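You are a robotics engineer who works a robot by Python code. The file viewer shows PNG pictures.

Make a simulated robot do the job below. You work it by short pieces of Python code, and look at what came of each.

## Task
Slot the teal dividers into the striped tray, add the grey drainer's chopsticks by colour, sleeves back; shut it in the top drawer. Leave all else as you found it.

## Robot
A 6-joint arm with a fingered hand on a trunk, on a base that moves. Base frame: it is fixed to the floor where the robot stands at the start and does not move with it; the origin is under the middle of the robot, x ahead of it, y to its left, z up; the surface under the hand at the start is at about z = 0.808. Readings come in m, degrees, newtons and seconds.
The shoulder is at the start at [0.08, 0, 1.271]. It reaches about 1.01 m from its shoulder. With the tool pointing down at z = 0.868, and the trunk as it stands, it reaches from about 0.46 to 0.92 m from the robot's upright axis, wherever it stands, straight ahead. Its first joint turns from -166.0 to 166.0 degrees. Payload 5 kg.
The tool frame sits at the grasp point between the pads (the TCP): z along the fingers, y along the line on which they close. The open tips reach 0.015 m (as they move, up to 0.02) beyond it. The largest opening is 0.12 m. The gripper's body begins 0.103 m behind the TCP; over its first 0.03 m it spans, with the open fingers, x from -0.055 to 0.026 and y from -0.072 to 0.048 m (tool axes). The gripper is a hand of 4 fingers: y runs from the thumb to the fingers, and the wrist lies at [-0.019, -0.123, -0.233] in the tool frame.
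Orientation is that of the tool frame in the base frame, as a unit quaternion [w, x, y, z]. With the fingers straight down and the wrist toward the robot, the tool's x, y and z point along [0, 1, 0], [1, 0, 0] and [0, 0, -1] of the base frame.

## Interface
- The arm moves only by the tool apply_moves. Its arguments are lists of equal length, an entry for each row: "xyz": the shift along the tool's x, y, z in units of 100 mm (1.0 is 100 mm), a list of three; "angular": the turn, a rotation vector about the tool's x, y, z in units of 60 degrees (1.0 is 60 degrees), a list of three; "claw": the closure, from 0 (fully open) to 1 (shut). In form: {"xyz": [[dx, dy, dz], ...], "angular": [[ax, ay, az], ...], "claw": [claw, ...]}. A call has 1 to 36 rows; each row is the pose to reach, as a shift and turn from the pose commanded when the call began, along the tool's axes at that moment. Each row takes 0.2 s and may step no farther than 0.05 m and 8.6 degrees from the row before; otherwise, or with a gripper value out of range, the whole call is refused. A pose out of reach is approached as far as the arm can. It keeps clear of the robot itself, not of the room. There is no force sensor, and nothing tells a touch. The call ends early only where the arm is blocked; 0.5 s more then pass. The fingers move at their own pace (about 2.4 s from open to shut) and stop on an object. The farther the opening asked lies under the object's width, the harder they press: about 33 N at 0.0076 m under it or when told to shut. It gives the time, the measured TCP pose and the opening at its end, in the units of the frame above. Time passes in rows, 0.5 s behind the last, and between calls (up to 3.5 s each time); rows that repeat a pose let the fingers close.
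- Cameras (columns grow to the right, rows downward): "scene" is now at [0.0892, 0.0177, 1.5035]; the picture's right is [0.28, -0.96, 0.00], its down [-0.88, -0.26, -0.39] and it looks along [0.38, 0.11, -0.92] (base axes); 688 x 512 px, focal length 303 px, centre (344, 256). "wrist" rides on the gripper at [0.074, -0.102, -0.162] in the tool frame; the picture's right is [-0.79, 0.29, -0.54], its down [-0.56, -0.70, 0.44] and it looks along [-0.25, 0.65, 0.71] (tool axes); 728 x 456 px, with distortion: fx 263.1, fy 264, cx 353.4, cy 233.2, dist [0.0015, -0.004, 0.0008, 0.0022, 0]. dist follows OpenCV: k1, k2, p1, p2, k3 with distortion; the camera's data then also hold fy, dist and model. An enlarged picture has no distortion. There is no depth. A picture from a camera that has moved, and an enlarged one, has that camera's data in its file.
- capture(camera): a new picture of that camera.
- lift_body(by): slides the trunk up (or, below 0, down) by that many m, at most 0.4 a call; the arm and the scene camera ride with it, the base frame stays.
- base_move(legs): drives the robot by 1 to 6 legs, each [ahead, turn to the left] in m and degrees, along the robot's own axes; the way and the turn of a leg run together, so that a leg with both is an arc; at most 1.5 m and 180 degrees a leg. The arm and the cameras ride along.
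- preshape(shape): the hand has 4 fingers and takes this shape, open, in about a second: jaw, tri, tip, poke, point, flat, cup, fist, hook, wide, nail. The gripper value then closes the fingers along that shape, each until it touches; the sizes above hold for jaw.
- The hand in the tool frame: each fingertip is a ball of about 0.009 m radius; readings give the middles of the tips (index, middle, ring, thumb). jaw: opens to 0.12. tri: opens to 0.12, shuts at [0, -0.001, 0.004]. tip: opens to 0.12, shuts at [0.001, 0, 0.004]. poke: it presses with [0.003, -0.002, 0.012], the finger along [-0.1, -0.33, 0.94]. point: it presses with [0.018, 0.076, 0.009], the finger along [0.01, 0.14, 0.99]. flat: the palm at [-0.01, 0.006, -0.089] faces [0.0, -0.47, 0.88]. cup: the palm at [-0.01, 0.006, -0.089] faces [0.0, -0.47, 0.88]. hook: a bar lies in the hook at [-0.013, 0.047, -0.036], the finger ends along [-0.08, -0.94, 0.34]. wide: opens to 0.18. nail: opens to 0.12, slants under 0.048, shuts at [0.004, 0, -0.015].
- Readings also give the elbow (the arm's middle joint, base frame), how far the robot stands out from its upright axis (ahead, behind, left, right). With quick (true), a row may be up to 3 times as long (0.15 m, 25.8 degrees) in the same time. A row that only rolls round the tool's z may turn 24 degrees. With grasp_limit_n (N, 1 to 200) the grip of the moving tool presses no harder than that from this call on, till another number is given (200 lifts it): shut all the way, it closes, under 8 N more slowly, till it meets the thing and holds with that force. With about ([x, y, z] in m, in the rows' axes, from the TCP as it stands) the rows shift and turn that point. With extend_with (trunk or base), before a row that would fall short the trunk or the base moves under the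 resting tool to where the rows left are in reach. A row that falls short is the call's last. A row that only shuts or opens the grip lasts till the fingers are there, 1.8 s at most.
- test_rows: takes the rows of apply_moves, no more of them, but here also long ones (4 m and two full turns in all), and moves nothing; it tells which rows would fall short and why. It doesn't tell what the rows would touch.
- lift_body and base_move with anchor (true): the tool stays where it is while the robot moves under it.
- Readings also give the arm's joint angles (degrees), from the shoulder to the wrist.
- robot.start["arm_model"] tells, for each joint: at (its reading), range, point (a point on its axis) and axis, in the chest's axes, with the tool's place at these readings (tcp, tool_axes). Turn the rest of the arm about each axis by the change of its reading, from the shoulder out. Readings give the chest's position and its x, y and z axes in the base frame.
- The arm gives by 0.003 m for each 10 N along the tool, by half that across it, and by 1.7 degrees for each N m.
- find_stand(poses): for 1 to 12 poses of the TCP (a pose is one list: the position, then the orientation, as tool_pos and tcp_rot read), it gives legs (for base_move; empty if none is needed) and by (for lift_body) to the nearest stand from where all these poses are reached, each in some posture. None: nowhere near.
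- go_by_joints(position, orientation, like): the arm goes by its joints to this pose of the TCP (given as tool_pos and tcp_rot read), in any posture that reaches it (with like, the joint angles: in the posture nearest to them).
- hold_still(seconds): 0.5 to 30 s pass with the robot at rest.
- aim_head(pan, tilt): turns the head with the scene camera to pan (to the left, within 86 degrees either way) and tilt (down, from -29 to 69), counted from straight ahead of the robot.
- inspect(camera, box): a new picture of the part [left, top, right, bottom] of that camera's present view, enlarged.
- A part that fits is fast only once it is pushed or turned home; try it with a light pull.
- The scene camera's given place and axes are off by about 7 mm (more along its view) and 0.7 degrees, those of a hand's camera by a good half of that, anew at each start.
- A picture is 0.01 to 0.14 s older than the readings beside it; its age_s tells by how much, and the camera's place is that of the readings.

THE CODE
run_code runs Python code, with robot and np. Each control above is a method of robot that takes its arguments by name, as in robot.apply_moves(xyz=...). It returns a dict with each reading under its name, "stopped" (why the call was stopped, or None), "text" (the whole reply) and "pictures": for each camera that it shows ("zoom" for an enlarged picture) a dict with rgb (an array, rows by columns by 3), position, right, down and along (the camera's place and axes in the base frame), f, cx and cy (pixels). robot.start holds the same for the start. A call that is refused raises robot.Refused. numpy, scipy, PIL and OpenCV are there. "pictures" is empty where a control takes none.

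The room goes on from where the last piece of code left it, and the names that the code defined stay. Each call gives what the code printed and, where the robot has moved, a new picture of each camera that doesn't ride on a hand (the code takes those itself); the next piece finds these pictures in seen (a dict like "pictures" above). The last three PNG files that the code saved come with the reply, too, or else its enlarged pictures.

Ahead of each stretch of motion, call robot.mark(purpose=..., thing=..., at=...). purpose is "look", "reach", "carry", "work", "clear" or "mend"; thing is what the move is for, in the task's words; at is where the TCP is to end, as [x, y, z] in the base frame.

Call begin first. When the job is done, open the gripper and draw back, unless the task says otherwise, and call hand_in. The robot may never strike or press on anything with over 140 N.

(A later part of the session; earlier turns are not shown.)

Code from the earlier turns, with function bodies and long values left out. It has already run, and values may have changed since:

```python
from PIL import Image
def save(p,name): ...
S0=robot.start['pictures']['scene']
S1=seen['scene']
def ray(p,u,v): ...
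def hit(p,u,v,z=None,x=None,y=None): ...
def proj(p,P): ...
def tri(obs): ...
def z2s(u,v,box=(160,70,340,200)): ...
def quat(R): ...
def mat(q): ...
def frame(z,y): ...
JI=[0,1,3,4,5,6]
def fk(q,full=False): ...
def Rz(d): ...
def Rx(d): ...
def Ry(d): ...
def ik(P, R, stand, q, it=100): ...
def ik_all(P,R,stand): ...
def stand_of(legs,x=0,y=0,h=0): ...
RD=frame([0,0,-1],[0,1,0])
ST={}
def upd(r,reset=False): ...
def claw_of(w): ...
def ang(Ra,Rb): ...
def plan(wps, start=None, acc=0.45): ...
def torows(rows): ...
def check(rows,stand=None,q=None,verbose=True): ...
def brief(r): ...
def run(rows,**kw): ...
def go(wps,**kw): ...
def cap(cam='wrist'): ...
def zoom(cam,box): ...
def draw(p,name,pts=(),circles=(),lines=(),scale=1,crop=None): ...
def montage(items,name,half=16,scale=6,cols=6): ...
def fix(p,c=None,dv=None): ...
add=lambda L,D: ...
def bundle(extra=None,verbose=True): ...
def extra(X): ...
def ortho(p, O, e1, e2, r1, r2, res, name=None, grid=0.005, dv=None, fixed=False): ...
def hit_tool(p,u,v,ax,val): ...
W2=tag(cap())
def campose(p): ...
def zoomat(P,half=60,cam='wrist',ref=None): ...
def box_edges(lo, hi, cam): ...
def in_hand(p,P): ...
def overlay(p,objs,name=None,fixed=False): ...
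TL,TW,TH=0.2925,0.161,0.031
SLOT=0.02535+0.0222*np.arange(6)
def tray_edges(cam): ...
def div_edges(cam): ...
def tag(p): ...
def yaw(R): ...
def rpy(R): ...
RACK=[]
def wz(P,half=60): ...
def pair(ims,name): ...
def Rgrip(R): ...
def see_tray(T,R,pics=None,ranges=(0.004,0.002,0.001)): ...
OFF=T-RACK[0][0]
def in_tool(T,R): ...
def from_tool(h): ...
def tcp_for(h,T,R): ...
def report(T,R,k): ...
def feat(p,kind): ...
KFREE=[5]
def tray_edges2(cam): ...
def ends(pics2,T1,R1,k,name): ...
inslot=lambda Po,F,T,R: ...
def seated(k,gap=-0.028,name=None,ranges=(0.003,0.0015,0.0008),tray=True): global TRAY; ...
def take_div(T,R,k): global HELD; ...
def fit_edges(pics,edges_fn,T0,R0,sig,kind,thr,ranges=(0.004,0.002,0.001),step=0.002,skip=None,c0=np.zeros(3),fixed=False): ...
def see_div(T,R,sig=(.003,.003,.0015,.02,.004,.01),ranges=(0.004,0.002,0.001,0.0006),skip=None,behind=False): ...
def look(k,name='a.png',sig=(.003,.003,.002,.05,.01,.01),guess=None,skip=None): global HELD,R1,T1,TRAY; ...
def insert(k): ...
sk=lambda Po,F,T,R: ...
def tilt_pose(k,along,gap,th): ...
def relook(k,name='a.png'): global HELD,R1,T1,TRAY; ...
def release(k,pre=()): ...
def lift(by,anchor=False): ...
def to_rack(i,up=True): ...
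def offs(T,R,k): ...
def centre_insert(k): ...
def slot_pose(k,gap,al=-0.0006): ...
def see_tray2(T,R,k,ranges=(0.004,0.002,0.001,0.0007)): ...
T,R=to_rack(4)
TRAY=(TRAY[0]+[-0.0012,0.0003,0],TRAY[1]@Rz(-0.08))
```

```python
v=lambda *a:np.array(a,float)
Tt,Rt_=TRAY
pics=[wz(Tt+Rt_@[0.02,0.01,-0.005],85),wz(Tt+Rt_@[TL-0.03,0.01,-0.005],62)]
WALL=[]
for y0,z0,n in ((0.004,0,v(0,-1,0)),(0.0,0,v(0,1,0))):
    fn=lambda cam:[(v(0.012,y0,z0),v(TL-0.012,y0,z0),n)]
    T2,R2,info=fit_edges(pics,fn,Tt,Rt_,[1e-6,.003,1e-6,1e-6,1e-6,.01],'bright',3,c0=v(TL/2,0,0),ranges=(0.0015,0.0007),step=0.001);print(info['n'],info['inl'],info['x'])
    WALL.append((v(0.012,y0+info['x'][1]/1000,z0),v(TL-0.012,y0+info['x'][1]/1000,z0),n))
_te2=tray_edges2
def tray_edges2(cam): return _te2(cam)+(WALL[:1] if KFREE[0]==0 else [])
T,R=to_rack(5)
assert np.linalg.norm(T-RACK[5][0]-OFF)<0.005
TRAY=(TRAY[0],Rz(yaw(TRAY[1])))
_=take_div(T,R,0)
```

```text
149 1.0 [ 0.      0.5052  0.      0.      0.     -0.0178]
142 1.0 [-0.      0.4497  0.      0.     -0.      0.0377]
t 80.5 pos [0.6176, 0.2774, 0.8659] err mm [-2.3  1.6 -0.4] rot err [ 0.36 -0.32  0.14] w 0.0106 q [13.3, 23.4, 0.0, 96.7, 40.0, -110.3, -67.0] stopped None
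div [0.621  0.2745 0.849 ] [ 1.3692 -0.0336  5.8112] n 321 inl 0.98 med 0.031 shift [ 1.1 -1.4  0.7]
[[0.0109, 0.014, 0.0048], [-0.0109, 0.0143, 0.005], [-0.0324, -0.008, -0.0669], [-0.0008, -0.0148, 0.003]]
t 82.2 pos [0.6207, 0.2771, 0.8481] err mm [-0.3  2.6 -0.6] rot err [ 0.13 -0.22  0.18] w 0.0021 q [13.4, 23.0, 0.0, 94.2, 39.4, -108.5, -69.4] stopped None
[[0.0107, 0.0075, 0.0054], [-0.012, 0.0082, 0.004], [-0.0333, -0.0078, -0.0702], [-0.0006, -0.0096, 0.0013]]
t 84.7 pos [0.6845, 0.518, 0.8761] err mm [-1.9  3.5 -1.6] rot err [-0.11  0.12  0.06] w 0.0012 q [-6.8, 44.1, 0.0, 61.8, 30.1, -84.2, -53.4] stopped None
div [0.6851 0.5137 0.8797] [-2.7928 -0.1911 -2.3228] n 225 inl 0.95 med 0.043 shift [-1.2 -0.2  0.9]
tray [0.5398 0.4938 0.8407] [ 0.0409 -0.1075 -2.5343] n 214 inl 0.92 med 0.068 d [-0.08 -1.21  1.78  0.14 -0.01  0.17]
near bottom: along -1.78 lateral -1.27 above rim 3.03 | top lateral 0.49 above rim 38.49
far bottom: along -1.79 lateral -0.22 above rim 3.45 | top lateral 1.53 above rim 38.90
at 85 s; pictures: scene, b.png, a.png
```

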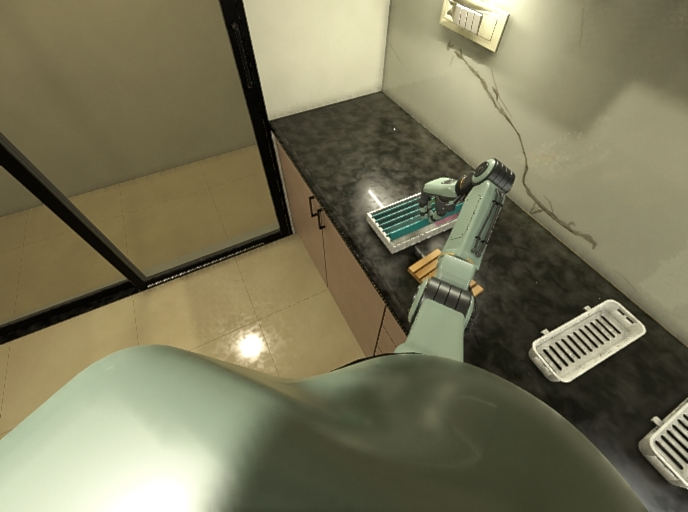

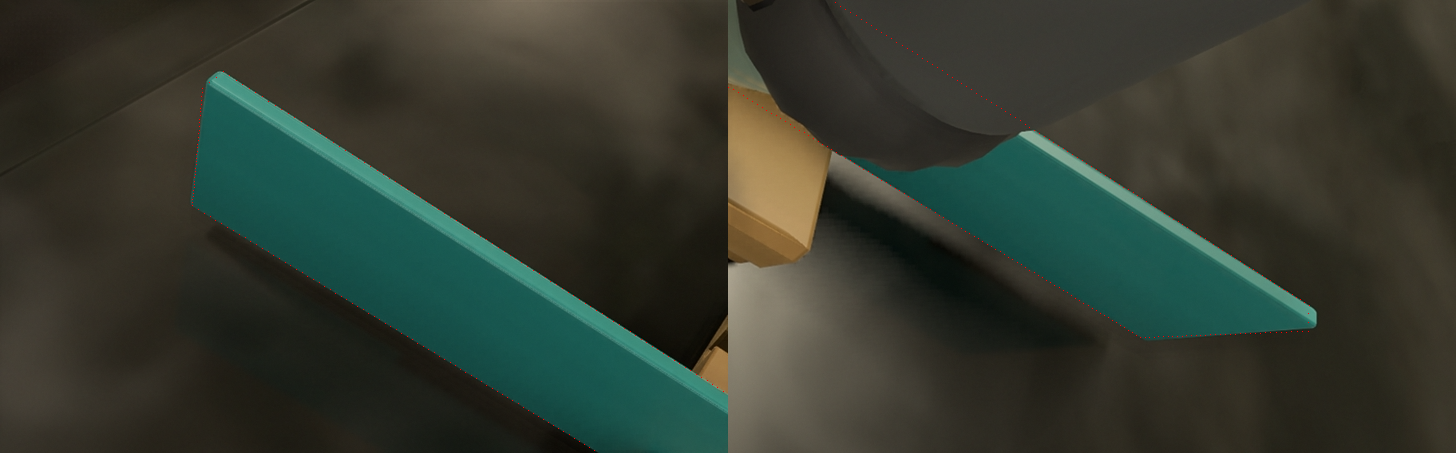

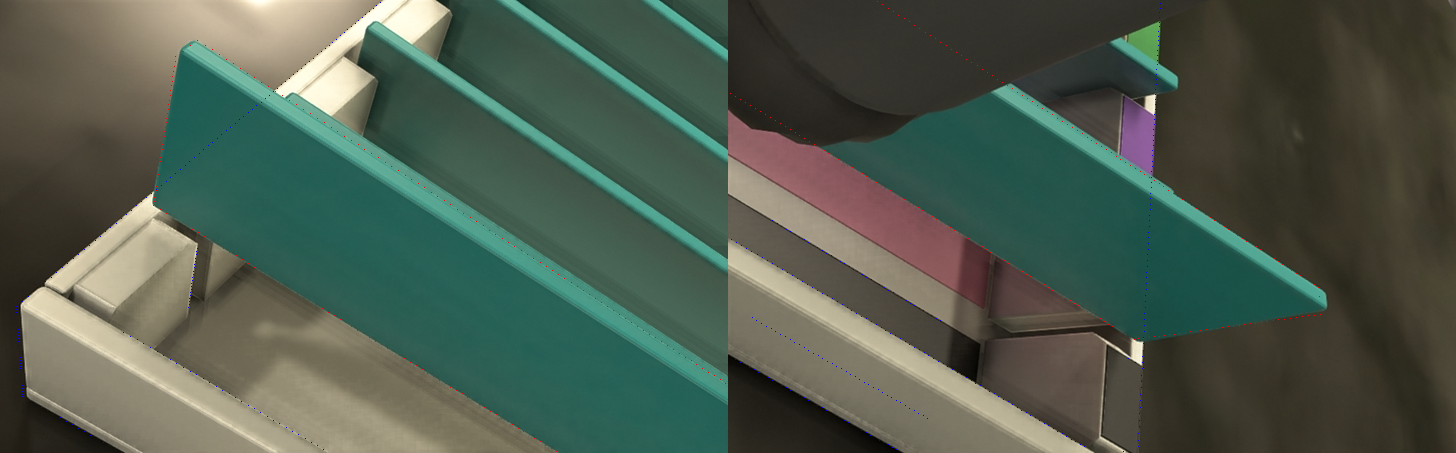

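```python
centre_insert(0)
```

```text
t 85.7 pos [0.6864, 0.5153, 0.874] err mm [-1.2  1.8 -2.1] rot err [ 0.04  0.22 -0.08] w 0.0012 q [-5.7, 42.7, 0.0, 63.2, 32.9, -82.8, -54.1] stopped None
div [0.6865 0.5125 0.8776] [ 0.2723  0.1509 -2.3135] n 224 inl 0.98 med 0.055 shift [ 0.2 -0.1 -0.3]
tray [0.5399 0.4942 0.8405] [-0.0021 -0.1053 -2.2593] n 199 inl 0.97 med 0.041 d [-0.29  1.11 -0.28  0.1  -0.01  0.27]
near bottom: along -0.55 lateral -0.96 above rim 2.05 | top lateral -1.13 above rim 37.55
far bottom: along -0.56 lateral -1.23 above rim 0.78 | top lateral -1.40 above rim 36.28
t 87.3 pos [0.6855, 0.5184, 0.8568] err mm [-2.   3.6  0.6] rot err [0.08 0.11 0.32] w 0.0012 q [-5.9, 42.4, 0.0, 60.4, 32.9, -80.3, -56.2] stopped None
tray [0.5393 0.4945 0.8404] [-0.0211 -0.0889 -2.7579] n 216 inl 1.00 med 0.035 d [ 0.04 -0.97 -0.13  0.08  0.01 -0.5 ]
div [0.6876 0.5136 0.8581] [ 0.274   0.2515 -2.4684] n 251 inl 0.98 med 0.056 shift [ 1.2 -0.2  0.3]
near bottom: along 0.80 lateral 0.25 above rim -17.22 | top lateral 0.07 above rim 18.28
far bottom: along 0.79 lateral 1.68 above rim -18.91 | top lateral 1.50 above rim 16.59
t 88.9 pos [0.6859, 0.5168, 0.8565] err mm [-1.5  3.5  0.4] rot err [0.08 0.11 0.32] w 0.0091 q [-5.8, 42.4, 0.0, 60.6, 32.9, -80.5, -56.3] stopped None
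tray [0.5387 0.4948 0.8397] [-0.0378 -0.0956 -2.7664] n 211 inl 1.00 med 0.028 d [-0.58  0.25 -0.76  0.06  0.   -0.01]
n 216 inl 0.64
near bottom: along -0.56 lateral 0.30 above rim -28.42 | top lateral 0.06 above rim 7.08
far bottom: along -0.56 lateral 0.29 above rim -28.60 | top lateral 0.06 above rim 6.90
at 89 s; pictures: scene, a.png
```

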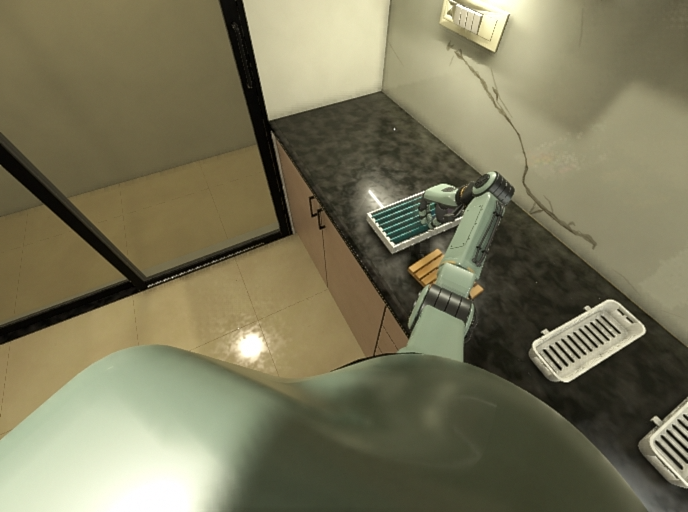

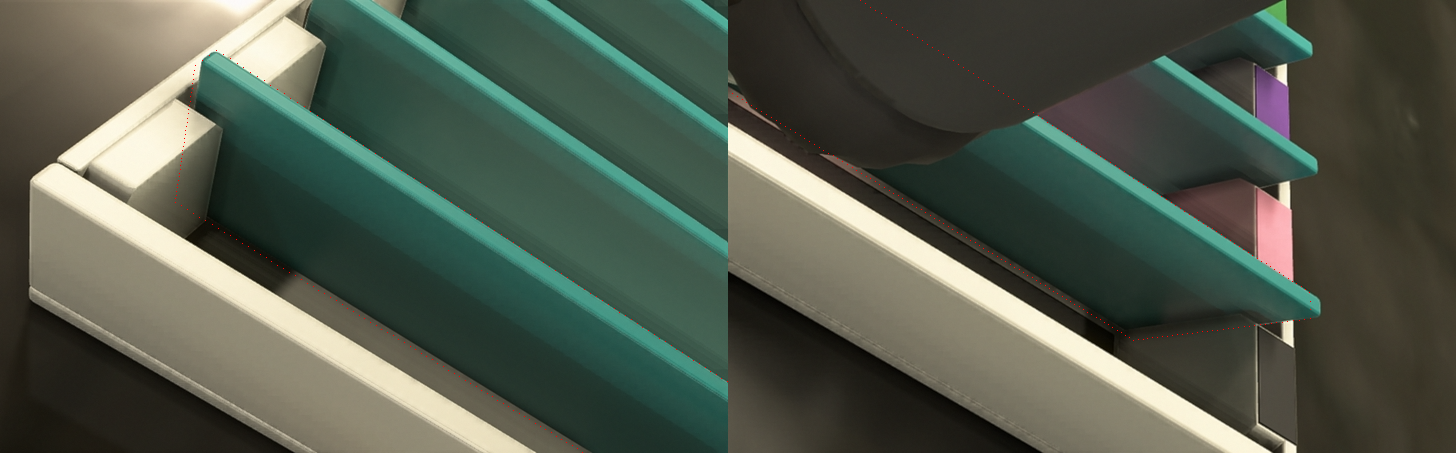

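```python
def hdir(a): return np.array([np.cos(np.radians(a)),np.sin(np.radians(a)),0])
def Rpick(h,al=0):
    z=hdir(h)*np.cos(np.radians(al))+[0,0,-np.sin(np.radians(al))];return frame(z,hdir(h+90))
def Rplace(psi,up,tilt):
    R=Rz(psi+(0 if up else 180))@RD;return R@Ry(-tilt)
print(Rplace(0,True,8)[:,0],Rplace(0,False,8)[:,0])
def desc(P,R,st,q0):
    q,e=ik(P,R,st,q0);pts=fk(q,True)[2];el=Rz(st[2])@pts[2]+[st[0],st[1],st[3]]
    return '%s e%.3f el %s'%(q[JI].round(0),e,el.round(2)),q
for zc in (1.24,1.28,1.32):
  st=(0.075,-0.08,-28,zc);print('ZC',zc)
  for P in [(0.785,-0.644,1.035),(0.785,-0.644,1.15),(0.817,-0.80,1.035),(0.817,-0.80,1.15)]:
    print(' pick',P,desc(P,Rpick(-75),st,[0,40,0,70,0,-30,0])[0])
  for (cx,cy,psi) in [(0.59,-0.39,-3),(0.61,-0.39,-25)]:
    for up in (True,False):
      for lat in (-0.067,0.067):
        P=np.array([cx,cy,0.862])+hdir(psi)*(0.09 if up else -0.09)+hdir(psi+90)*lat
        print('   place',psi,up,lat,desc(P,Rplace(psi,up,8),st,[0,40,0,70,30 if up else -30,-90,-50 if up else 50])[0])
```

```text
[-0.9903  0.     -0.1392] [ 0.9903 -0.     -0.1392]
ZC 1.24
 pick (0.785, -0.644, 1.035) [  8.  33.  87.  -4. -30. -86.] e0.000 el [ 0.35 -0.27  0.92]
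 pick (0.785, -0.644, 1.15) [  8.  41.  93.  -3. -44. -88.] e0.000 el [ 0.39 -0.29  0.96]
 pick (0.817, -0.8, 1.035) [  17.   54.   46.   34.  -12. -124.] e0.000 el [ 0.4  -0.37  1.03]
 pick (0.817, -0.8, 1.15) [  17.   59.   56.   16.  -25. -105.] e0.000 el [ 0.41 -0.38  1.06]
   place -3 True -0.067 [  14.   55.   52.   38. -115. -116.] e0.038 el [ 0.41 -0.36  1.04]
   place -3 True 0.067 [   5.   42.   78.   45. -115.  -98.] e0.066 el [ 0.4  -0.28  0.96]
   place -3 False -0.067 [   2.   19.  119.  -42. -115.   34.] e0.023 el [ 0.29 -0.2   0.87]
   place -3 False 0.067 [ -17.   15.  127.  -53. -115.   40.] e0.102 el [ 0.29 -0.15  0.86]
   place -25 True -0.067 [  18.   48.   64.   41. -115.  -97.] e0.000 el [ 0.37 -0.36  1.  ]
   place -25 True 0.067 [   7.   43.   76.   41. -112.  -84.] e0.000 el [ 0.4  -0.29  0.97]
   place -25 False -0.067 [  -5.   24.  113.  -53. -115.   50.] e0.115 el [ 0.33 -0.2   0.88]
   place -25 False 0.067 [ -22.   27.  109.  -59. -115.   61.] e0.183 el [ 0.36 -0.14  0.9 ]
ZC 1.28
 pick (0.785, -0.644, 1.035) [  8.  31.  83.  -5. -24. -85.] e0.000 el [ 0.34 -0.26  0.95]
 pick (0.785, -0.644, 1.15) [  8.  38.  91.  -3. -40. -87.] e0.000 el [ 0.37 -0.28  0.98]
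 pick (0.817, -0.8, 1.035) [  17.   54.   39.   63.   -8. -153.] e0.000 el [ 0.4  -0.37  1.07]
 pick (0.817, -0.8, 1.15) [  17.   57.   53.   19.  -21. -108.] e0.000 el [ 0.4  -0.37  1.09]
   place -3 True -0.067 [  14.   54.   47.   37. -115. -120.] e0.007 el [ 0.4  -0.35  1.07]
   place -3 True 0.067 [   5.   40.   75.   42. -115. -102.] e0.039 el [ 0.39 -0.27  0.99]
   place -3 False -0.067 [   2.   16.  116.  -40. -113.   38.] e0.000 el [ 0.27 -0.19  0.9 ]
   place -3 False 0.067 [ -17.   11.  123.  -48. -115.   47.] e0.067 el [ 0.26 -0.14  0.89]
   place -25 True -0.067 [  18.   47.   61.   40. -111. -101.] e0.000 el [ 0.37 -0.35  1.03]
   place -25 True 0.067 [   7.   41.   73.   40. -108.  -88.] e0.000 el [ 0.39 -0.29  1.  ]
   place -25 False -0.067 [  -4.   20.  110.  -49. -115.   57.] e0.084 el [ 0.31 -0.19  0.91]
   place -25 False 0.067 [ -21.   23.  107.  -52. -115.   68.] e0.154 el [ 0.34 -0.14  0.92]
ZC 1.32
 pick (0.785, -0.644, 1.035) [  8.  29.  79.  -7. -18. -84.] e0.000 el [ 0.33 -0.25  0.98]
 pick (0.785, -0.644, 1.15) [  8.  35.  89.  -4. -34. -87.] e0.000 el [ 0.36 -0.27  1.01]
 pick (0.817, -0.8, 1.035) [  17.   54.   33.  108.   -7. -172.] e0.136 el [ 0.4  -0.37  1.11]
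 pick (0.817, -0.8, 1.15) [  17.   55.   50.   25.  -16. -114.] e0.000 el [ 0.4  -0.37  1.12]
   place -3 True -0.067 [  14.   53.   41.   35. -111. -124.] e0.000 el [ 0.4  -0.35  1.11]
   place -3 True 0.067 [   5.   38.   71.   40. -115. -106.] e0.009 el [ 0.38 -0.27  1.02]
   place -3 False -0.067 [   2.   13.  112.  -38. -108.   43.] e0.000 el [ 0.26 -0.18  0.93]
   place -3 False 0.067 [ -16.    8.  120.  -45. -115.   53.] e0.031 el [ 0.24 -0.14  0.92]
   place -25 True -0.067 [  18.   46.   56.   39. -106. -104.] e0.000 el [ 0.36 -0.35  1.06]
   place -25 True 0.067 [   7.   39.   69.   39. -104.  -92.] e0.000 el [ 0.38 -0.28  1.03]
   place -25 False -0.067 [  -4.   17.  107.  -45. -115.   63.] e0.052 el [ 0.29 -0.18  0.94]
   place -25 False 0.067 [ -21.   20.  103.  -47. -115.   75.] e0.121 el [ 0.32 -0.14  0.95]
at 89 s; pictures: none, as the robot has not moved
```

```python
zb=lambda u,v:(450+(u-344)/(688/180),140+(v-256)/(688/180))
for z in (0.86,0.87): print('basket2 rim',[hit(S0,*zb(*q),z=z) for q in [(440,398),(582,420),(617,135),(487,108)]],'b1',[hit(S0,*zb(*q),z=z) for q in [(78,352),(205,388)]])
zc_=lambda u,v:(425+(u-344)/(512/90),215+(v-256)/(512/90))
print('cup base',[hit(S1,*zc_(*q),z=0.808) for q in [(77,368),(255,473),(345,402)]])
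for z in (0.91,0.93): print('cup rim',[hit(S1,*zc_(*q),z=z) for q in [(76,195),(195,99),(290,318),(392,192)]])
for z in (0.97,1.0): print('cup sticks',[hit(S1,*zc_(*q),z=z) for q in [(355,295),(405,277),(520,208),(535,133)]])
def margin(q): return min(q[3]-20,147-q[3],115-abs(q[5]),abs(q[5])-10,164-abs(q[4]),172-abs(q[6]))
res=[]
for zc in (1.27,1.30):
  st=(0.075,-0.08,-28,zc)
  for cx,cy,psi in [(0.56,-0.36,-90),(0.58,-0.39,-90),(0.60,-0.39,-70),(0.62,-0.40,-55),(0.64,-0.41,-45),(0.68,-0.43,-30),(0.57,-0.37,-110)]:
    m=[]
    for s in (0.09,-0.09):
      for lat in (-0.067,0.067):
        for dz in (0.862,0.90):
          P=np.array([cx,cy,dz])+hdir(psi)*s+hdir(psi+90)*lat
          R=Rz(psi)@RD@Ry(0)
          q,e=ik(P,R,st,[0,40,0,70,20,-90,-30]);m.append(round(margin(q)) if e<1e-3 else -99)
    print(zc,cx,cy,psi,m)
```

```text
basket2 rim [array([ 0.6654, -0.1671,  0.86  ]), array([ 0.6744, -0.2611,  0.86  ]), array([ 0.9523, -0.267 ,  0.86  ]), array([ 0.9531, -0.1686,  0.86  ])] b1 [array([0.6332, 0.0786, 0.86  ]), array([ 0.6281, -0.012 ,  0.86  ])]
basket2 rim [array([ 0.6565, -0.1642,  0.87  ]), array([ 0.6653, -0.2568,  0.87  ]), array([ 0.9389, -0.2625,  0.87  ]), array([ 0.9397, -0.1657,  0.87  ])] b1 [array([0.6248, 0.0777, 0.87  ]), array([ 0.6197, -0.0115,  0.87  ])]
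cup base [array([ 0.5525, -0.5837,  0.808 ]), array([ 0.4325, -0.6027,  0.808 ]), array([ 0.4356, -0.6815,  0.808 ])]
cup rim [array([ 0.5815, -0.5988,  0.91  ]), array([ 0.5981, -0.71  ,  0.91  ]), array([ 0.443 , -0.6157,  0.91  ]), array([ 0.4727, -0.7325,  0.91  ])]
cup rim [array([ 0.5656, -0.581 ,  0.93  ]), array([ 0.5817, -0.6886,  0.93  ]), array([ 0.4316, -0.5974,  0.93  ]), array([ 0.4604, -0.7104,  0.93  ])]
cup sticks [array([ 0.3996, -0.5954,  0.97  ]), array([ 0.3925, -0.6229,  0.97  ]), array([ 0.3879, -0.7045,  0.97  ]), array([ 0.4185, -0.758 ,  0.97  ])]
cup sticks [array([ 0.383 , -0.5661,  1.    ]), array([ 0.3763, -0.592 ,  1.    ]), array([ 0.372 , -0.6693,  1.    ]), array([ 0.4009, -0.7198,  1.    ])]
1.27 0.56 -0.36 -90 [6, 1, 17, 12, 7, 0, 15, 8]
1.27 0.58 -0.39 -90 [8, 4, 19, 15, 8, 1, 16, 10]
1.27 0.6 -0.39 -70 [7, 3, 17, 13, 0, -99, 10, 5]
1.27 0.62 -0.4 -55 [7, 3, 16, 12, -99, -99, 4, 0]
1.27 0.64 -0.41 -45 [9, 5, 16, 12, -99, -99, 1, -99]
1.27 0.68 -0.43 -30 [-99, -99, -8, 8, -99, -99, -99, -99]
1.27 0.57 -0.37 -110 [11, 4, 20, 14, 9, 5, 19, 13]
1.3 0.56 -0.36 -90 [11, 5, 21, 16, 10, 6, 20, 13]
1.3 0.58 -0.39 -90 [12, 7, 23, 18, 13, 7, 21, 15]
1.3 0.6 -0.39 -70 [10, 6, 21, 16, 5, -99, 14, 9]
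1.3 0.62 -0.4 -55 [10, 6, 19, 15, -99, -99, 8, 4]
1.3 0.64 -0.41 -45 [12, 8, 20, 15, -99, -99, 4, -99]
1.3 0.68 -0.43 -30 [-99, -99, -99, -1, -99, -99, -99, -99]
1.3 0.57 -0.37 -110 [16, 9, 24, 19, 12, 8, 24, 18]
at 89 s; pictures: none, as the robot has not moved
```

```python
Tt,Rt_=TRAY;TCEN=Tt+Rt_@[TL/2,TW/2,0];Rg=Rz(yaw(Rt_))@RD
print(TCEN,ik([TCEN[0],TCEN[1],0.807],Rg,ST['stand'],ST['q']))
robot.mark(purpose='reach',thing='striped tray',at=[TCEN[0],TCEN[1],0.808])
c=ST['cp'].copy()
go([(c+[0,0.004,0.01],None,None,0.3),([TCEN[0],TCEN[1],0.878],Rg,claw_of(0.03),0.7)])
r=robot.preshape(shape='wide');upd(r);ST['claw']=0.0;print(r['gripper_width'],r['fingertips'])
p=tag(cap());Tt,Rt_,_=TRAY+(0,)
draw(fix(p),'a.png',circles=[(ST['cp']+ST['cR']@t,0.009) for t in p['tips']],lines=[(Tt,Tt+Rt_@[TL,0,0]),(Tt,Tt+Rt_@[0,TW,0]),(Tt+Rt_@[0,TW,0],Tt+Rt_@[TL,TW,0])])
Sc=cap('scene');Sz=zoomat(ST['cp'],60,'scene',Sc);save(Sz,'b.png')
```

```text
[0.6886 0.5682 0.8398] (array([-10.3117,  51.2885,   0.    ,  35.9081,  31.2385, -65.7354, -59.401 ]), 3.929860889340436e-06)
t 90.2 pos [0.6873, 0.5683, 0.8776] err mm [-1.3  0.1 -0.4] rot err [-0.11  0.    0.02] w 0.0287 q [-10.4, 49.9, 0.0, 50.8, 28.9, -77.4, -52.2] stopped None
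0.1716 [[0.0075, 0.0981, -0.0181], [-0.014, 0.0955, -0.0147], [-0.0359, 0.0929, -0.0195], [-0.0017, -0.0988, -0.0172]]
at 91 s; pictures: scene, a.png, b.png
```

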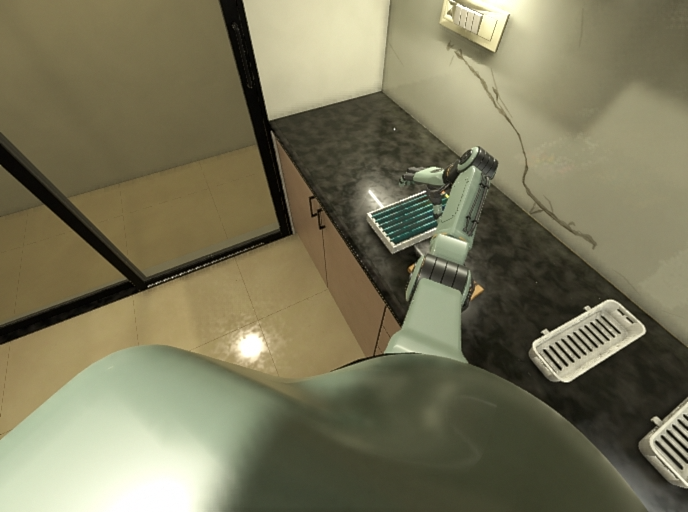

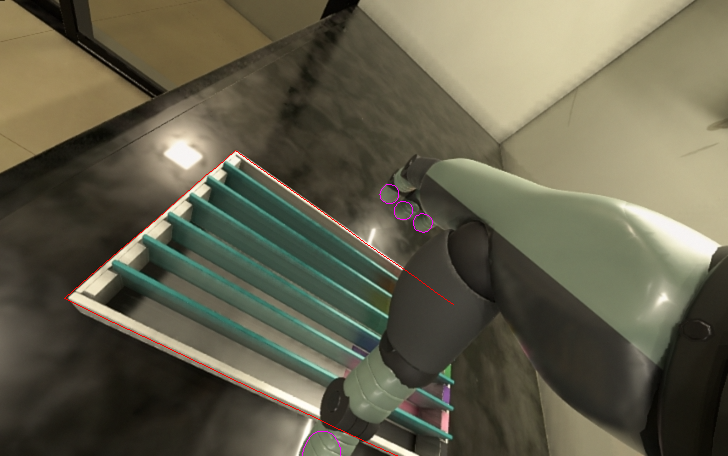

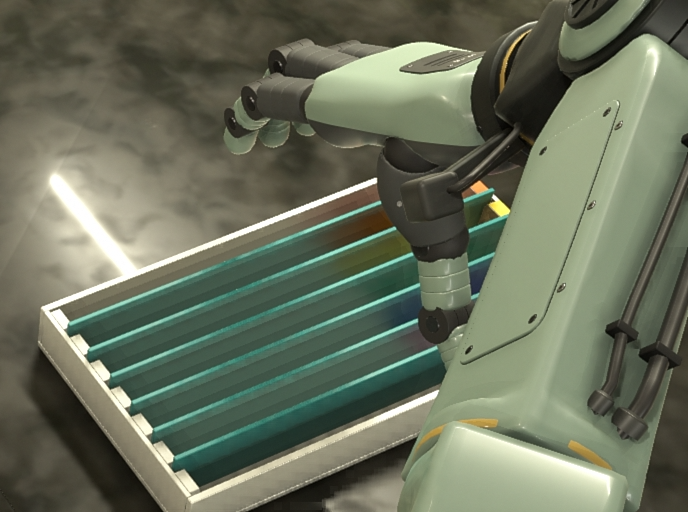

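```python
Zt=tag(zoom('wrist',[270,325,450,456]));save(Zt,'a.png')
Zf=tag(zoom('wrist',[360,140,480,240]));save(Zf,'b.png')
print(robot.test_rows(xyz=[[0,0,0]],angular=[[0,0,0]],claw=[0])['text'])
for x in (0.009,0.011): print(hit_tool(p,333,392,0,x),hit_tool(p,385,348,0,x+0.002))
print(Zt['f'],Zt['cx'],Zt['cy'])
```

```text
every row is in reach
fingertips at the last pose, as now bent (base frame): [[0.683, 0.67, 0.897], [0.705, 0.668, 0.896], [0.727, 0.663, 0.897], [0.683, 0.471, 0.897]]
[ 0.009  -0.0756 -0.0303] [ 0.011  -0.0598 -0.0685]
[ 0.011  -0.0764 -0.0343] [ 0.013  -0.0611 -0.0714]
910.9 342.7 -316.0
at 91 s; pictures: scene, a.png, b.png
```

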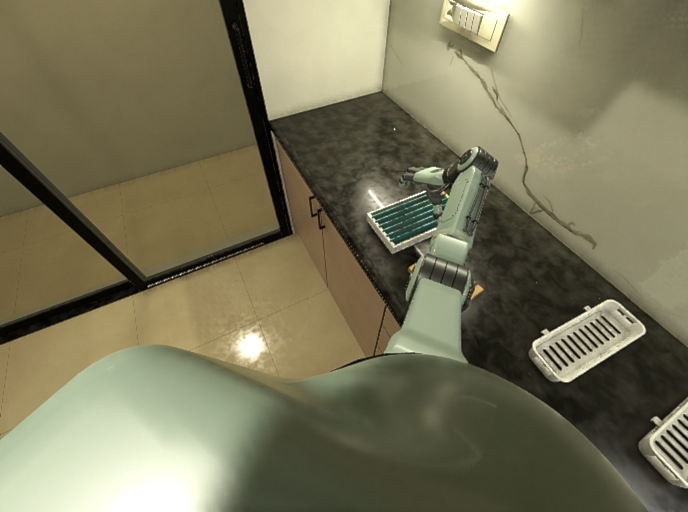

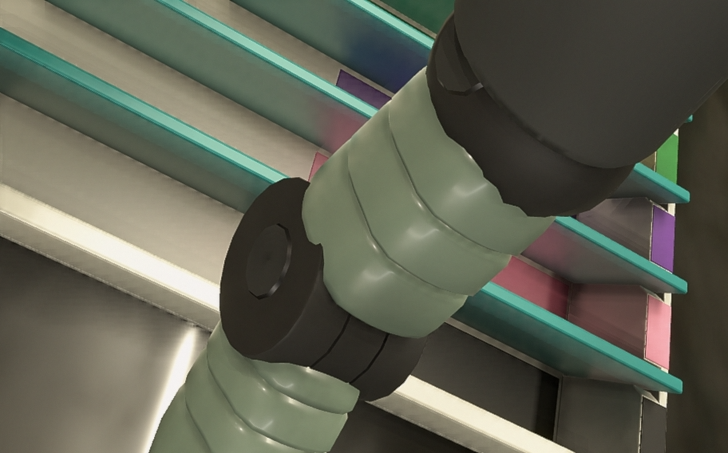

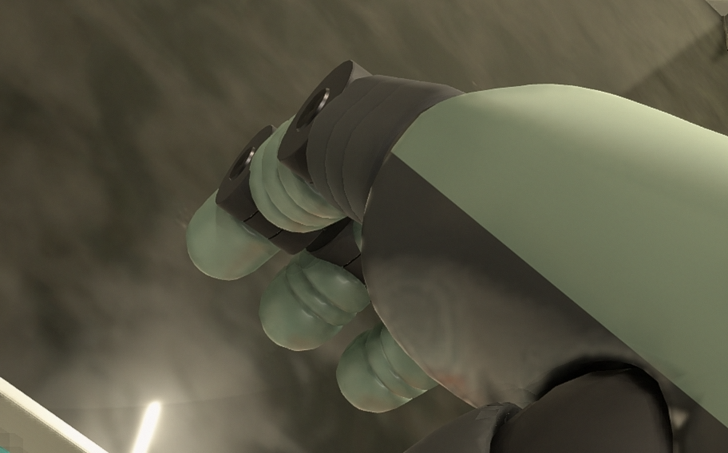

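```python
Sz2=zoomat(ST['cp']+[0,0,0.03],45,'scene',Sc)
draw(Sz2,'a.png',circles=[(ST['cp']+ST['cR']@t,0.009) for t in p['tips']],scale=1.5)
W2t=W2
draw(W2,'b.png',scale=6,crop=(290,300,410,420))
for x in (0.009,0.011,0.013): print(x,'wide IP',hit_tool(Zt,269,260,0,x),'MP',hit_tool(Zt,455,55,0,x+0.002))
print(p['tips'])
```

```text
0.009 wide IP [ 0.009  -0.0792 -0.0322] MP [ 0.011  -0.0566 -0.0681]
0.011 wide IP [ 0.011  -0.0799 -0.0361] MP [ 0.013 -0.058 -0.071]
0.013 wide IP [ 0.013  -0.0806 -0.04  ] MP [ 0.015  -0.0594 -0.0739]
[[ 0.0075  0.0981 -0.0181]
 [-0.014   0.0955 -0.0147]
 [-0.0359  0.0929 -0.0195]
 [-0.0017 -0.0988 -0.0172]]
at 91 s; pictures: a.png, b.png
```

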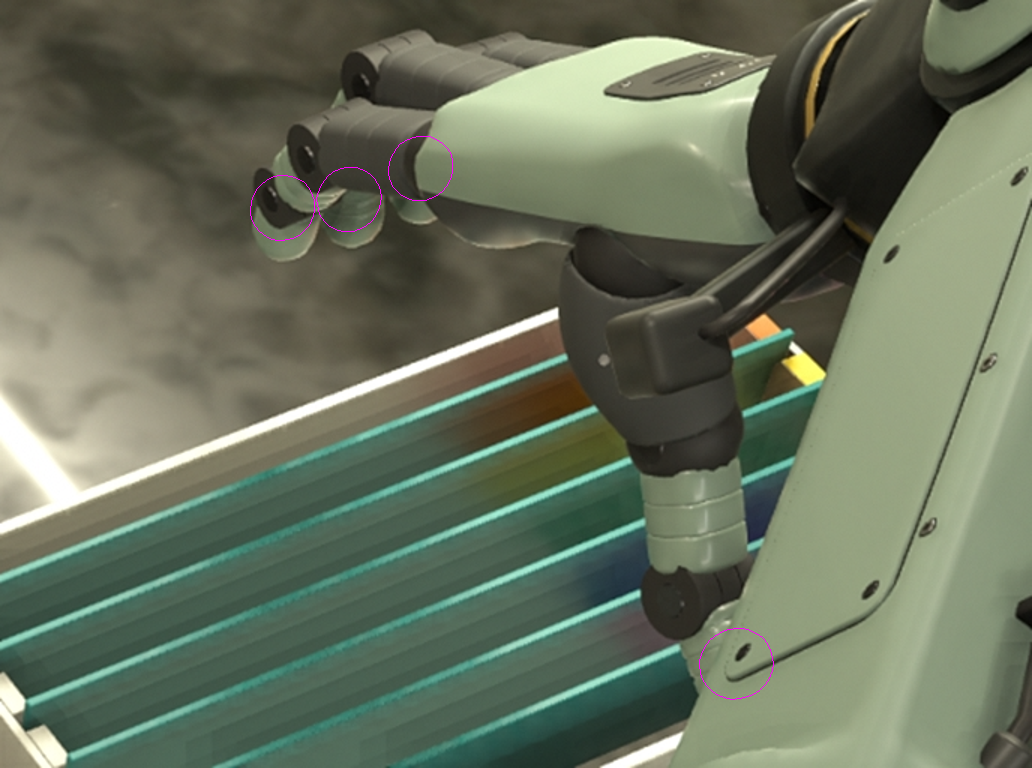

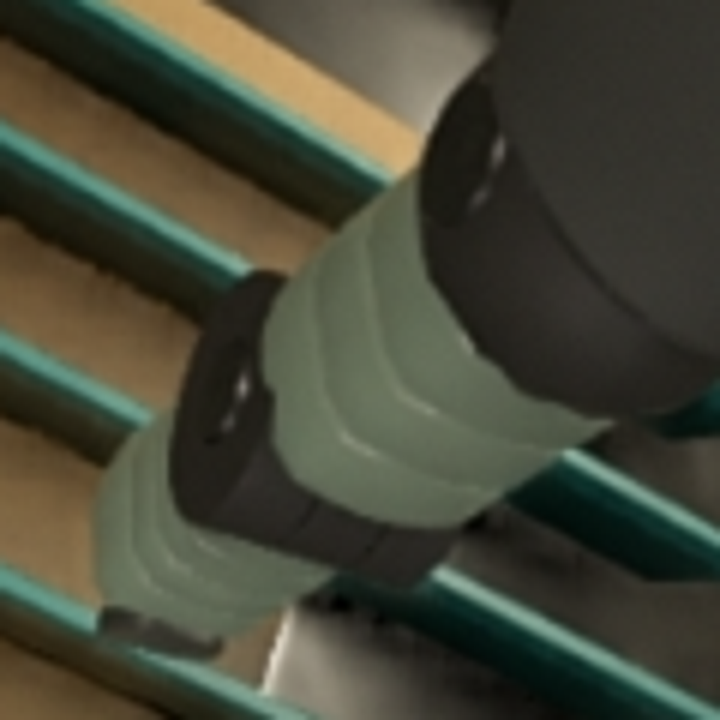

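```python
toT=lambda P:ST['cR'].T@(P-ST['cp'])
for s,w in (((672,600),(269,260)),((660,452),(455,55))):
    Xp,e=tri([(Sz2,s[0]/1.5,(s[1]-20)/1.5),(fix(Zt),*w)]);print(toT(Xp),e)
for s,w in (((270,198),(244,166)),((307,153),(318,105))):
    Xp,e=tri([(Sz2,s[0]/1.5,(s[1]-20)/1.5),(fix(Zf),*w)]);print(toT(Xp),e)
for x in (0.009,0.011,0.013): print(x,'jaw open IP',hit_tool(W2,328,366.7,0,x),'MP',hit_tool(W2,370.8,328.3,0,x+0.002))
```

```text
[ 0.011  -0.0802 -0.0369] [0.00037523420121310266, 0.00037523420121314495]
[ 0.0071 -0.0559 -0.0653] [0.0019096416441774333, 0.0019096416441771954]
[ 0.0199  0.0911 -0.0398] [0.00042150324886142587, 0.000421503248861405]
[ 0.0231  0.0762 -0.0676] [1.3747798009284439e-05, 1.374779800897632e-05]
0.009 jaw open IP [ 0.009  -0.0623 -0.0152] MP [ 0.011  -0.0478 -0.0532]
0.011 jaw open IP [ 0.011  -0.0635 -0.0196] MP [ 0.013  -0.0494 -0.0565]
0.013 jaw open IP [ 0.013  -0.0647 -0.024 ] MP [ 0.015  -0.0511 -0.0599]
at 91 s; pictures: none, as the robot has not moved
```

```python
def tray_grasp(T,R,yaw_off=4.0,roll=3.5):
    Rg=R@Rz(yaw_off)@Rx(roll)@RD
    mid=T+R@[TL/2,0.0674,-0.001]
    return mid-Rg@[-0.007,0.001,-0.002],Rg
Tt,Rt_=TRAY;Rl=Rz(yaw(Rt_));Tl=np.array([Tt[0],Tt[1],0.8393])
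G,Rg=tray_grasp(Tl,Rl);print(G,Rg[:,1])
robot.mark(purpose='reach',thing='striped tray',at=list(G))
CW=1-0.150/0.18
rows=plan([(G+[0,0,0.022],Rg,CW,0.15)]);rows=[(a,b,min(CW,CW*(i+1)/2)) for i,(a,b,c) in enumerate(rows)]
r=run(rows);print(r['fingertips'])
def tips_in_tray(T,R,P=None,Rr=None):
    P=ST['cp'] if P is None else P;Rr=ST['cR'] if Rr is None else Rr
    return np.array([R.T@(P+Rr@t-T) for t in np.array(ST['r']['fingertips'])])*1000
print(tips_in_tray(Tl,Rl,G,Rg))
p=tag(cap());draw(fix(p),'a.png',circles=[(ST['cp']+ST['cR']@t,0.009) for t in p['tips']],lines=[(Tl,Tl+Rl@[TL,0,0]),(Tl,Tl+Rl@[0,TW,0]),(Tl+Rl@[0,TW,0],Tl+Rl@[TL,TW,0])],scale=1.5)
```

```text
[0.681  0.5541 0.8362] [-0.0215  0.9979  0.061 ]
t 92.7 pos [0.68, 0.556, 0.8589] err mm [-1.   1.9  0.7] rot err [-0.06  0.08 -0.08] w 0.1514 q [-8.6, 46.4, 0.0, 52.8, 34.2, -77.2, -58.6] stopped None
[[0.0079, 0.0841, -0.006], [-0.0142, 0.0841, -0.005], [-0.0365, 0.0843, -0.0087], [0.0002, -0.0843, -0.007]]
[[125.6174 148.86     8.0657]
 [147.6593 150.4625   7.0675]
 [169.9068 151.9919  10.7728]
 [145.028  -18.3402  -1.2168]]
at 93 s; pictures: scene, a.png
```

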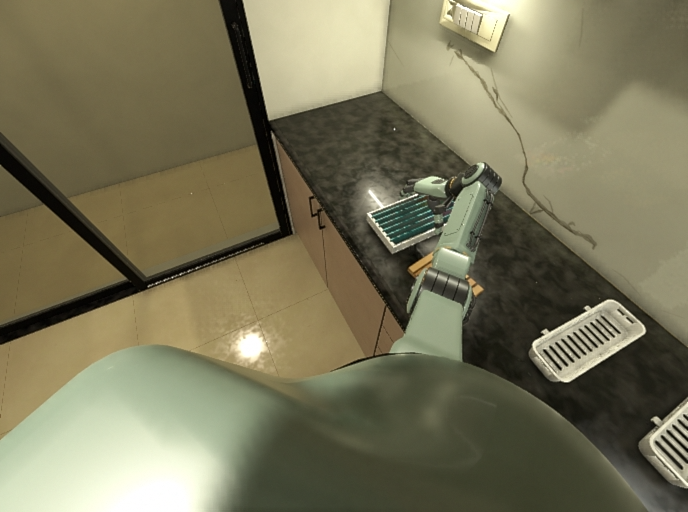

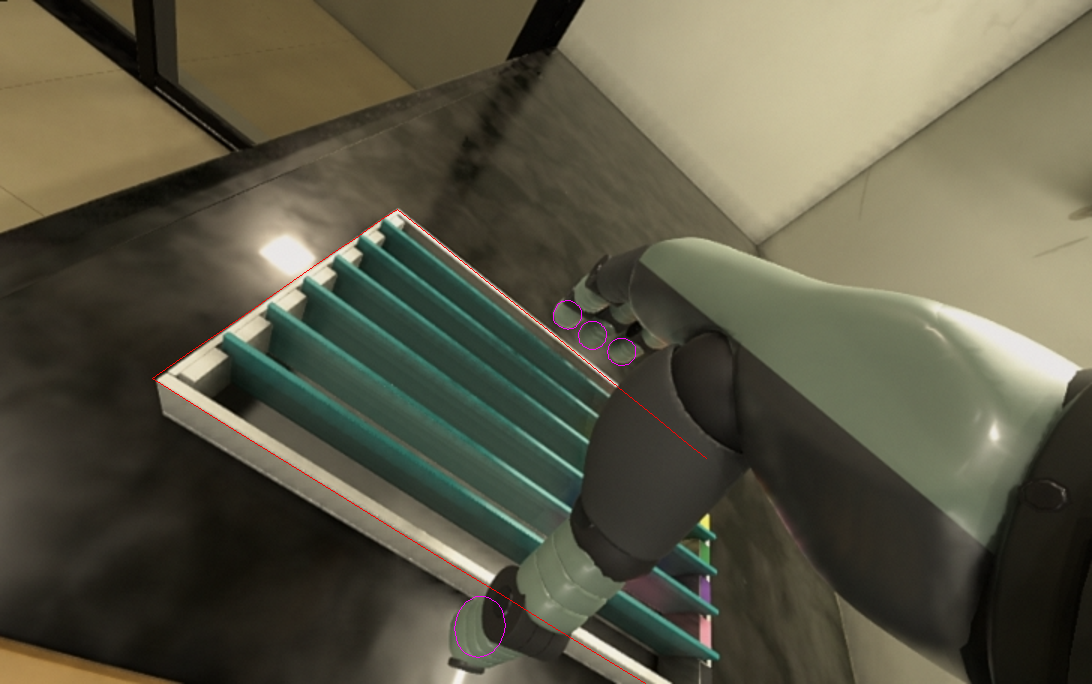

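```python
def tray_edges3(cam):
    E=[e for e in box_edges([0,0.0004,-TH+0.0005],[TL,TW+0.0004,0],cam)]
    return E+[WALL[0]]
def see_tray3(T,R,sig=(.004,.004,.002,.003,.003,.015),ranges=(0.004,0.002,0.001,0.0007),name=None,extra=()):
    pics=[wz(T+R@[0.02,0.12,-0.005],85),wz(T+R@[0.02,0.02,-0.005],85),wz(T+R@[TL-0.02,0.05,-0.005],75)]+[wz(T+R@e,75) for e in extra]
    T2,R2,info=fit_edges(pics,tray_edges3,T,R,sig,'bright',4,c0=np.array([TL/2,TW/2,0]),ranges=ranges,step=0.0015)
    print('tray',T2,rpy(R2),'n',info['n'],'inl %.2f med %.3f'%(info['inl'],info['med']),'d',info['x'].round(2))
    if name: pair([overlay(p,[(T2,R2,tray_edges3,(255,0,0))]) for p in (pics[0],pics[2])],name)
    return T2,R2
T2,R2=see_tray3(Tl,Rl,name='a.png');Rl=Rz(yaw(R2));Tl=T2
G,Rg=tray_grasp(Tl,Rl,yaw_off=2.0);G=G+Rl@[0,-0.0008,-0.0025]
print(tips_in_tray(Tl,Rl,G,Rg))
```

```text
tray [0.5399 0.4944 0.8401] [-0.0977 -0.0583 -2.3779] n 319 inl 1.00 med 0.058 d [ 0.7   0.58  0.81 -0.1  -0.06  0.39]
[[128.4729 148.7304   5.5657]
 [150.5573 149.5627   4.5675]
 [172.8446 150.3147   8.2728]
 [142.0364 -19.0454  -3.7168]]
at 93 s; pictures: a.png
```

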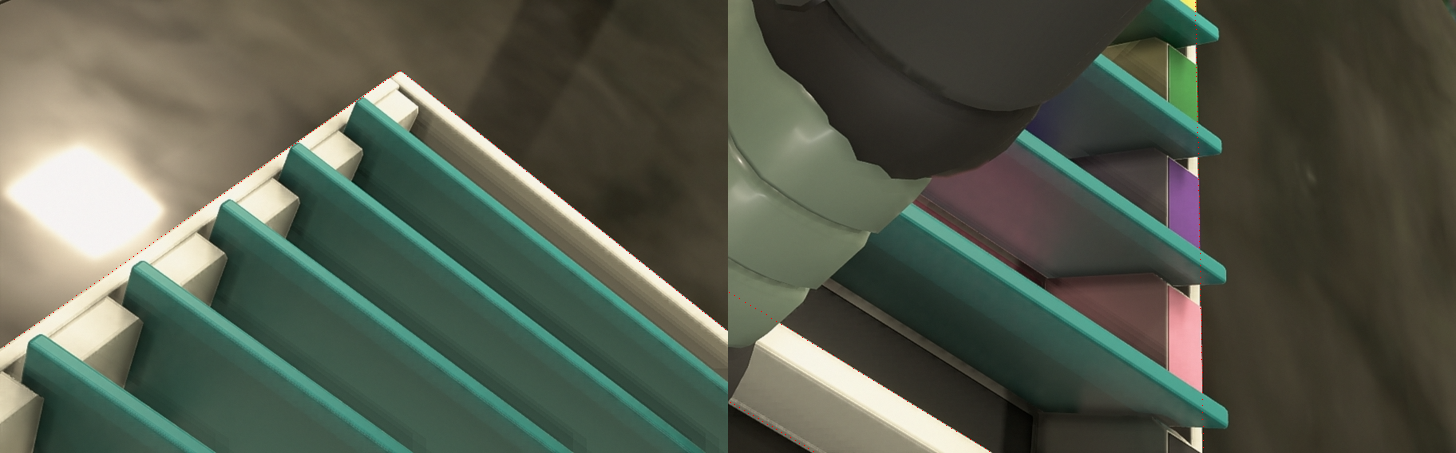

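```python
robot.mark(purpose='reach',thing='striped tray',at=list(G))
rows=plan([(G+[0,0,0.01],Rg,None,0.2),(G,Rg,None,0.08)])+[(G,Rg,1.0),(G,Rg,1.0)]
r=run(rows,grasp_limit_n=28);print(r['fingertips'])
T2,R2=see_tray3(Tl,Rl);print(tips_in_tray(T2,R2))
p=tag(cap());save(p,'a.png')
pair([Image.fromarray(wz(ST['cp']+ST['cR']@r['fingertips'][0],40)['rgb']),Image.fromarray(wz(ST['cp']+ST['cR']@r['fingertips'][3],80)['rgb'])],'b.png')
```

```text
t 99.3 pos [0.6806, 0.5552, 0.8339] err mm [-1.2  1.2 -0.6] rot err [ 0.4  -0.11  0.15] w 0.1344 q [-8.6, 45.6, 0.0, 50.4, 34.5, -73.3, -59.4] stopped None
[[0.0078, 0.0773, -0.0016], [-0.0146, 0.0761, 0.0005], [-0.0363, 0.0767, -0.0027], [0.0, -0.0733, -0.0005]]
tray [0.5389 0.4938 0.8398] [-0.2684 -0.1293 -2.7178] n 280 inl 0.94 med 0.054 d [-0.53 -1.45 -0.37 -0.27 -0.13 -0.34]
[[128.9566 143.5599   1.461 ]
 [151.3766 143.4161  -0.7596]
 [173.0493 144.6904   2.4282]
 [142.8612  -6.1983  -9.5638]]
at 101 s; pictures: scene, a.png, b.png
```

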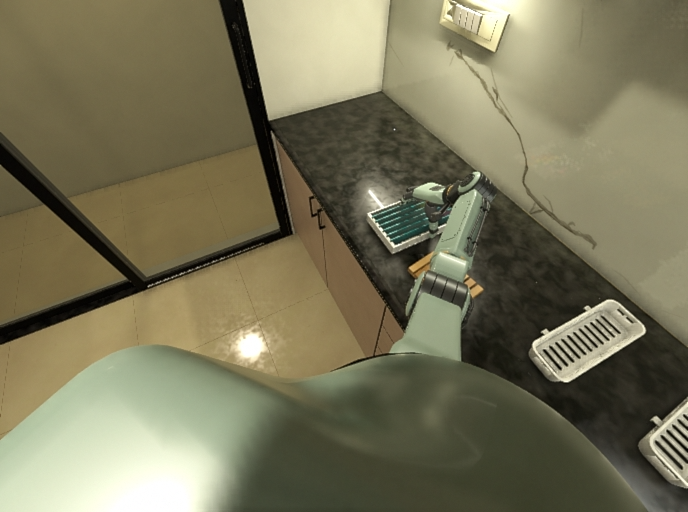

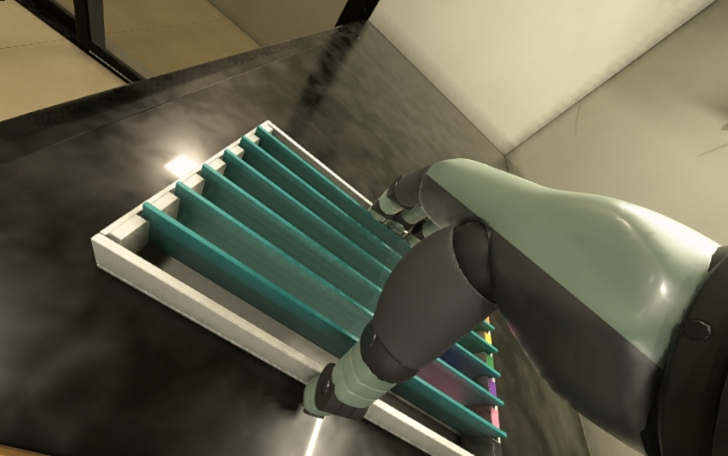

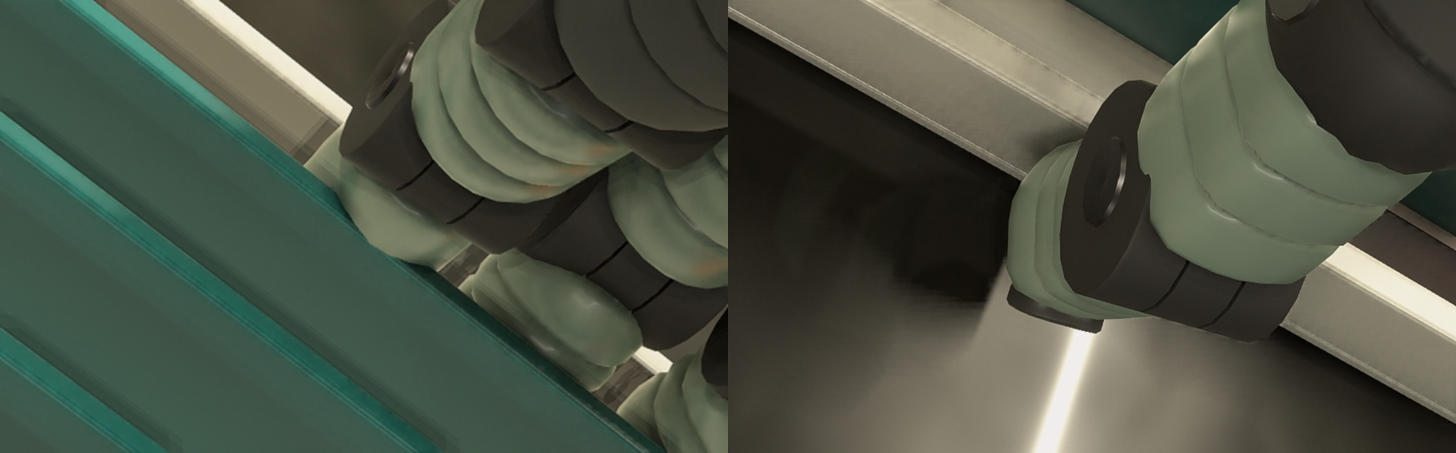

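```python
HT=in_tool(T2,R2);HT0=HT
robot.mark(purpose='carry',thing='striped tray',at=list(ST['cp']+[0,0,0.014]))
r=go([(ST['cp']+[0,0,0.014],None,None,0.08)]);print(r['fingertips'])
T2,R2=see_tray3(*from_tool(HT),sig=(.004,.004,.004,.03,.03,.015),name='a.png');HT=in_tool(T2,R2);print(tips_in_tray(T2,R2))
```

```text
t 102.0 pos [0.6802, 0.5568, 0.8457] err mm [-1.6  2.8 -2.8] rot err [0.17 0.   0.26] w 0.1343 q [-8.6, 45.9, 0.0, 51.9, 33.9, -75.1, -58.2] stopped None
[[0.0078, 0.0773, -0.0016], [-0.0146, 0.0761, 0.0005], [-0.035, 0.0749, -0.0027], [0.0, -0.0733, -0.0005]]
tray [0.5391 0.4934 0.8547] [-0.4885  0.1518 -2.5948] n 282 inl 1.00 med 0.057 d [ 0.08 -0.11 -0.08 -0.22  0.28  0.12]
[[129.0026 143.6972   1.6975]
 [151.4329 143.5129  -0.414 ]
 [171.8632 142.8829   2.7556]
 [142.6361  -6.0477  -9.8354]]
at 102 s; pictures: scene, a.png
```

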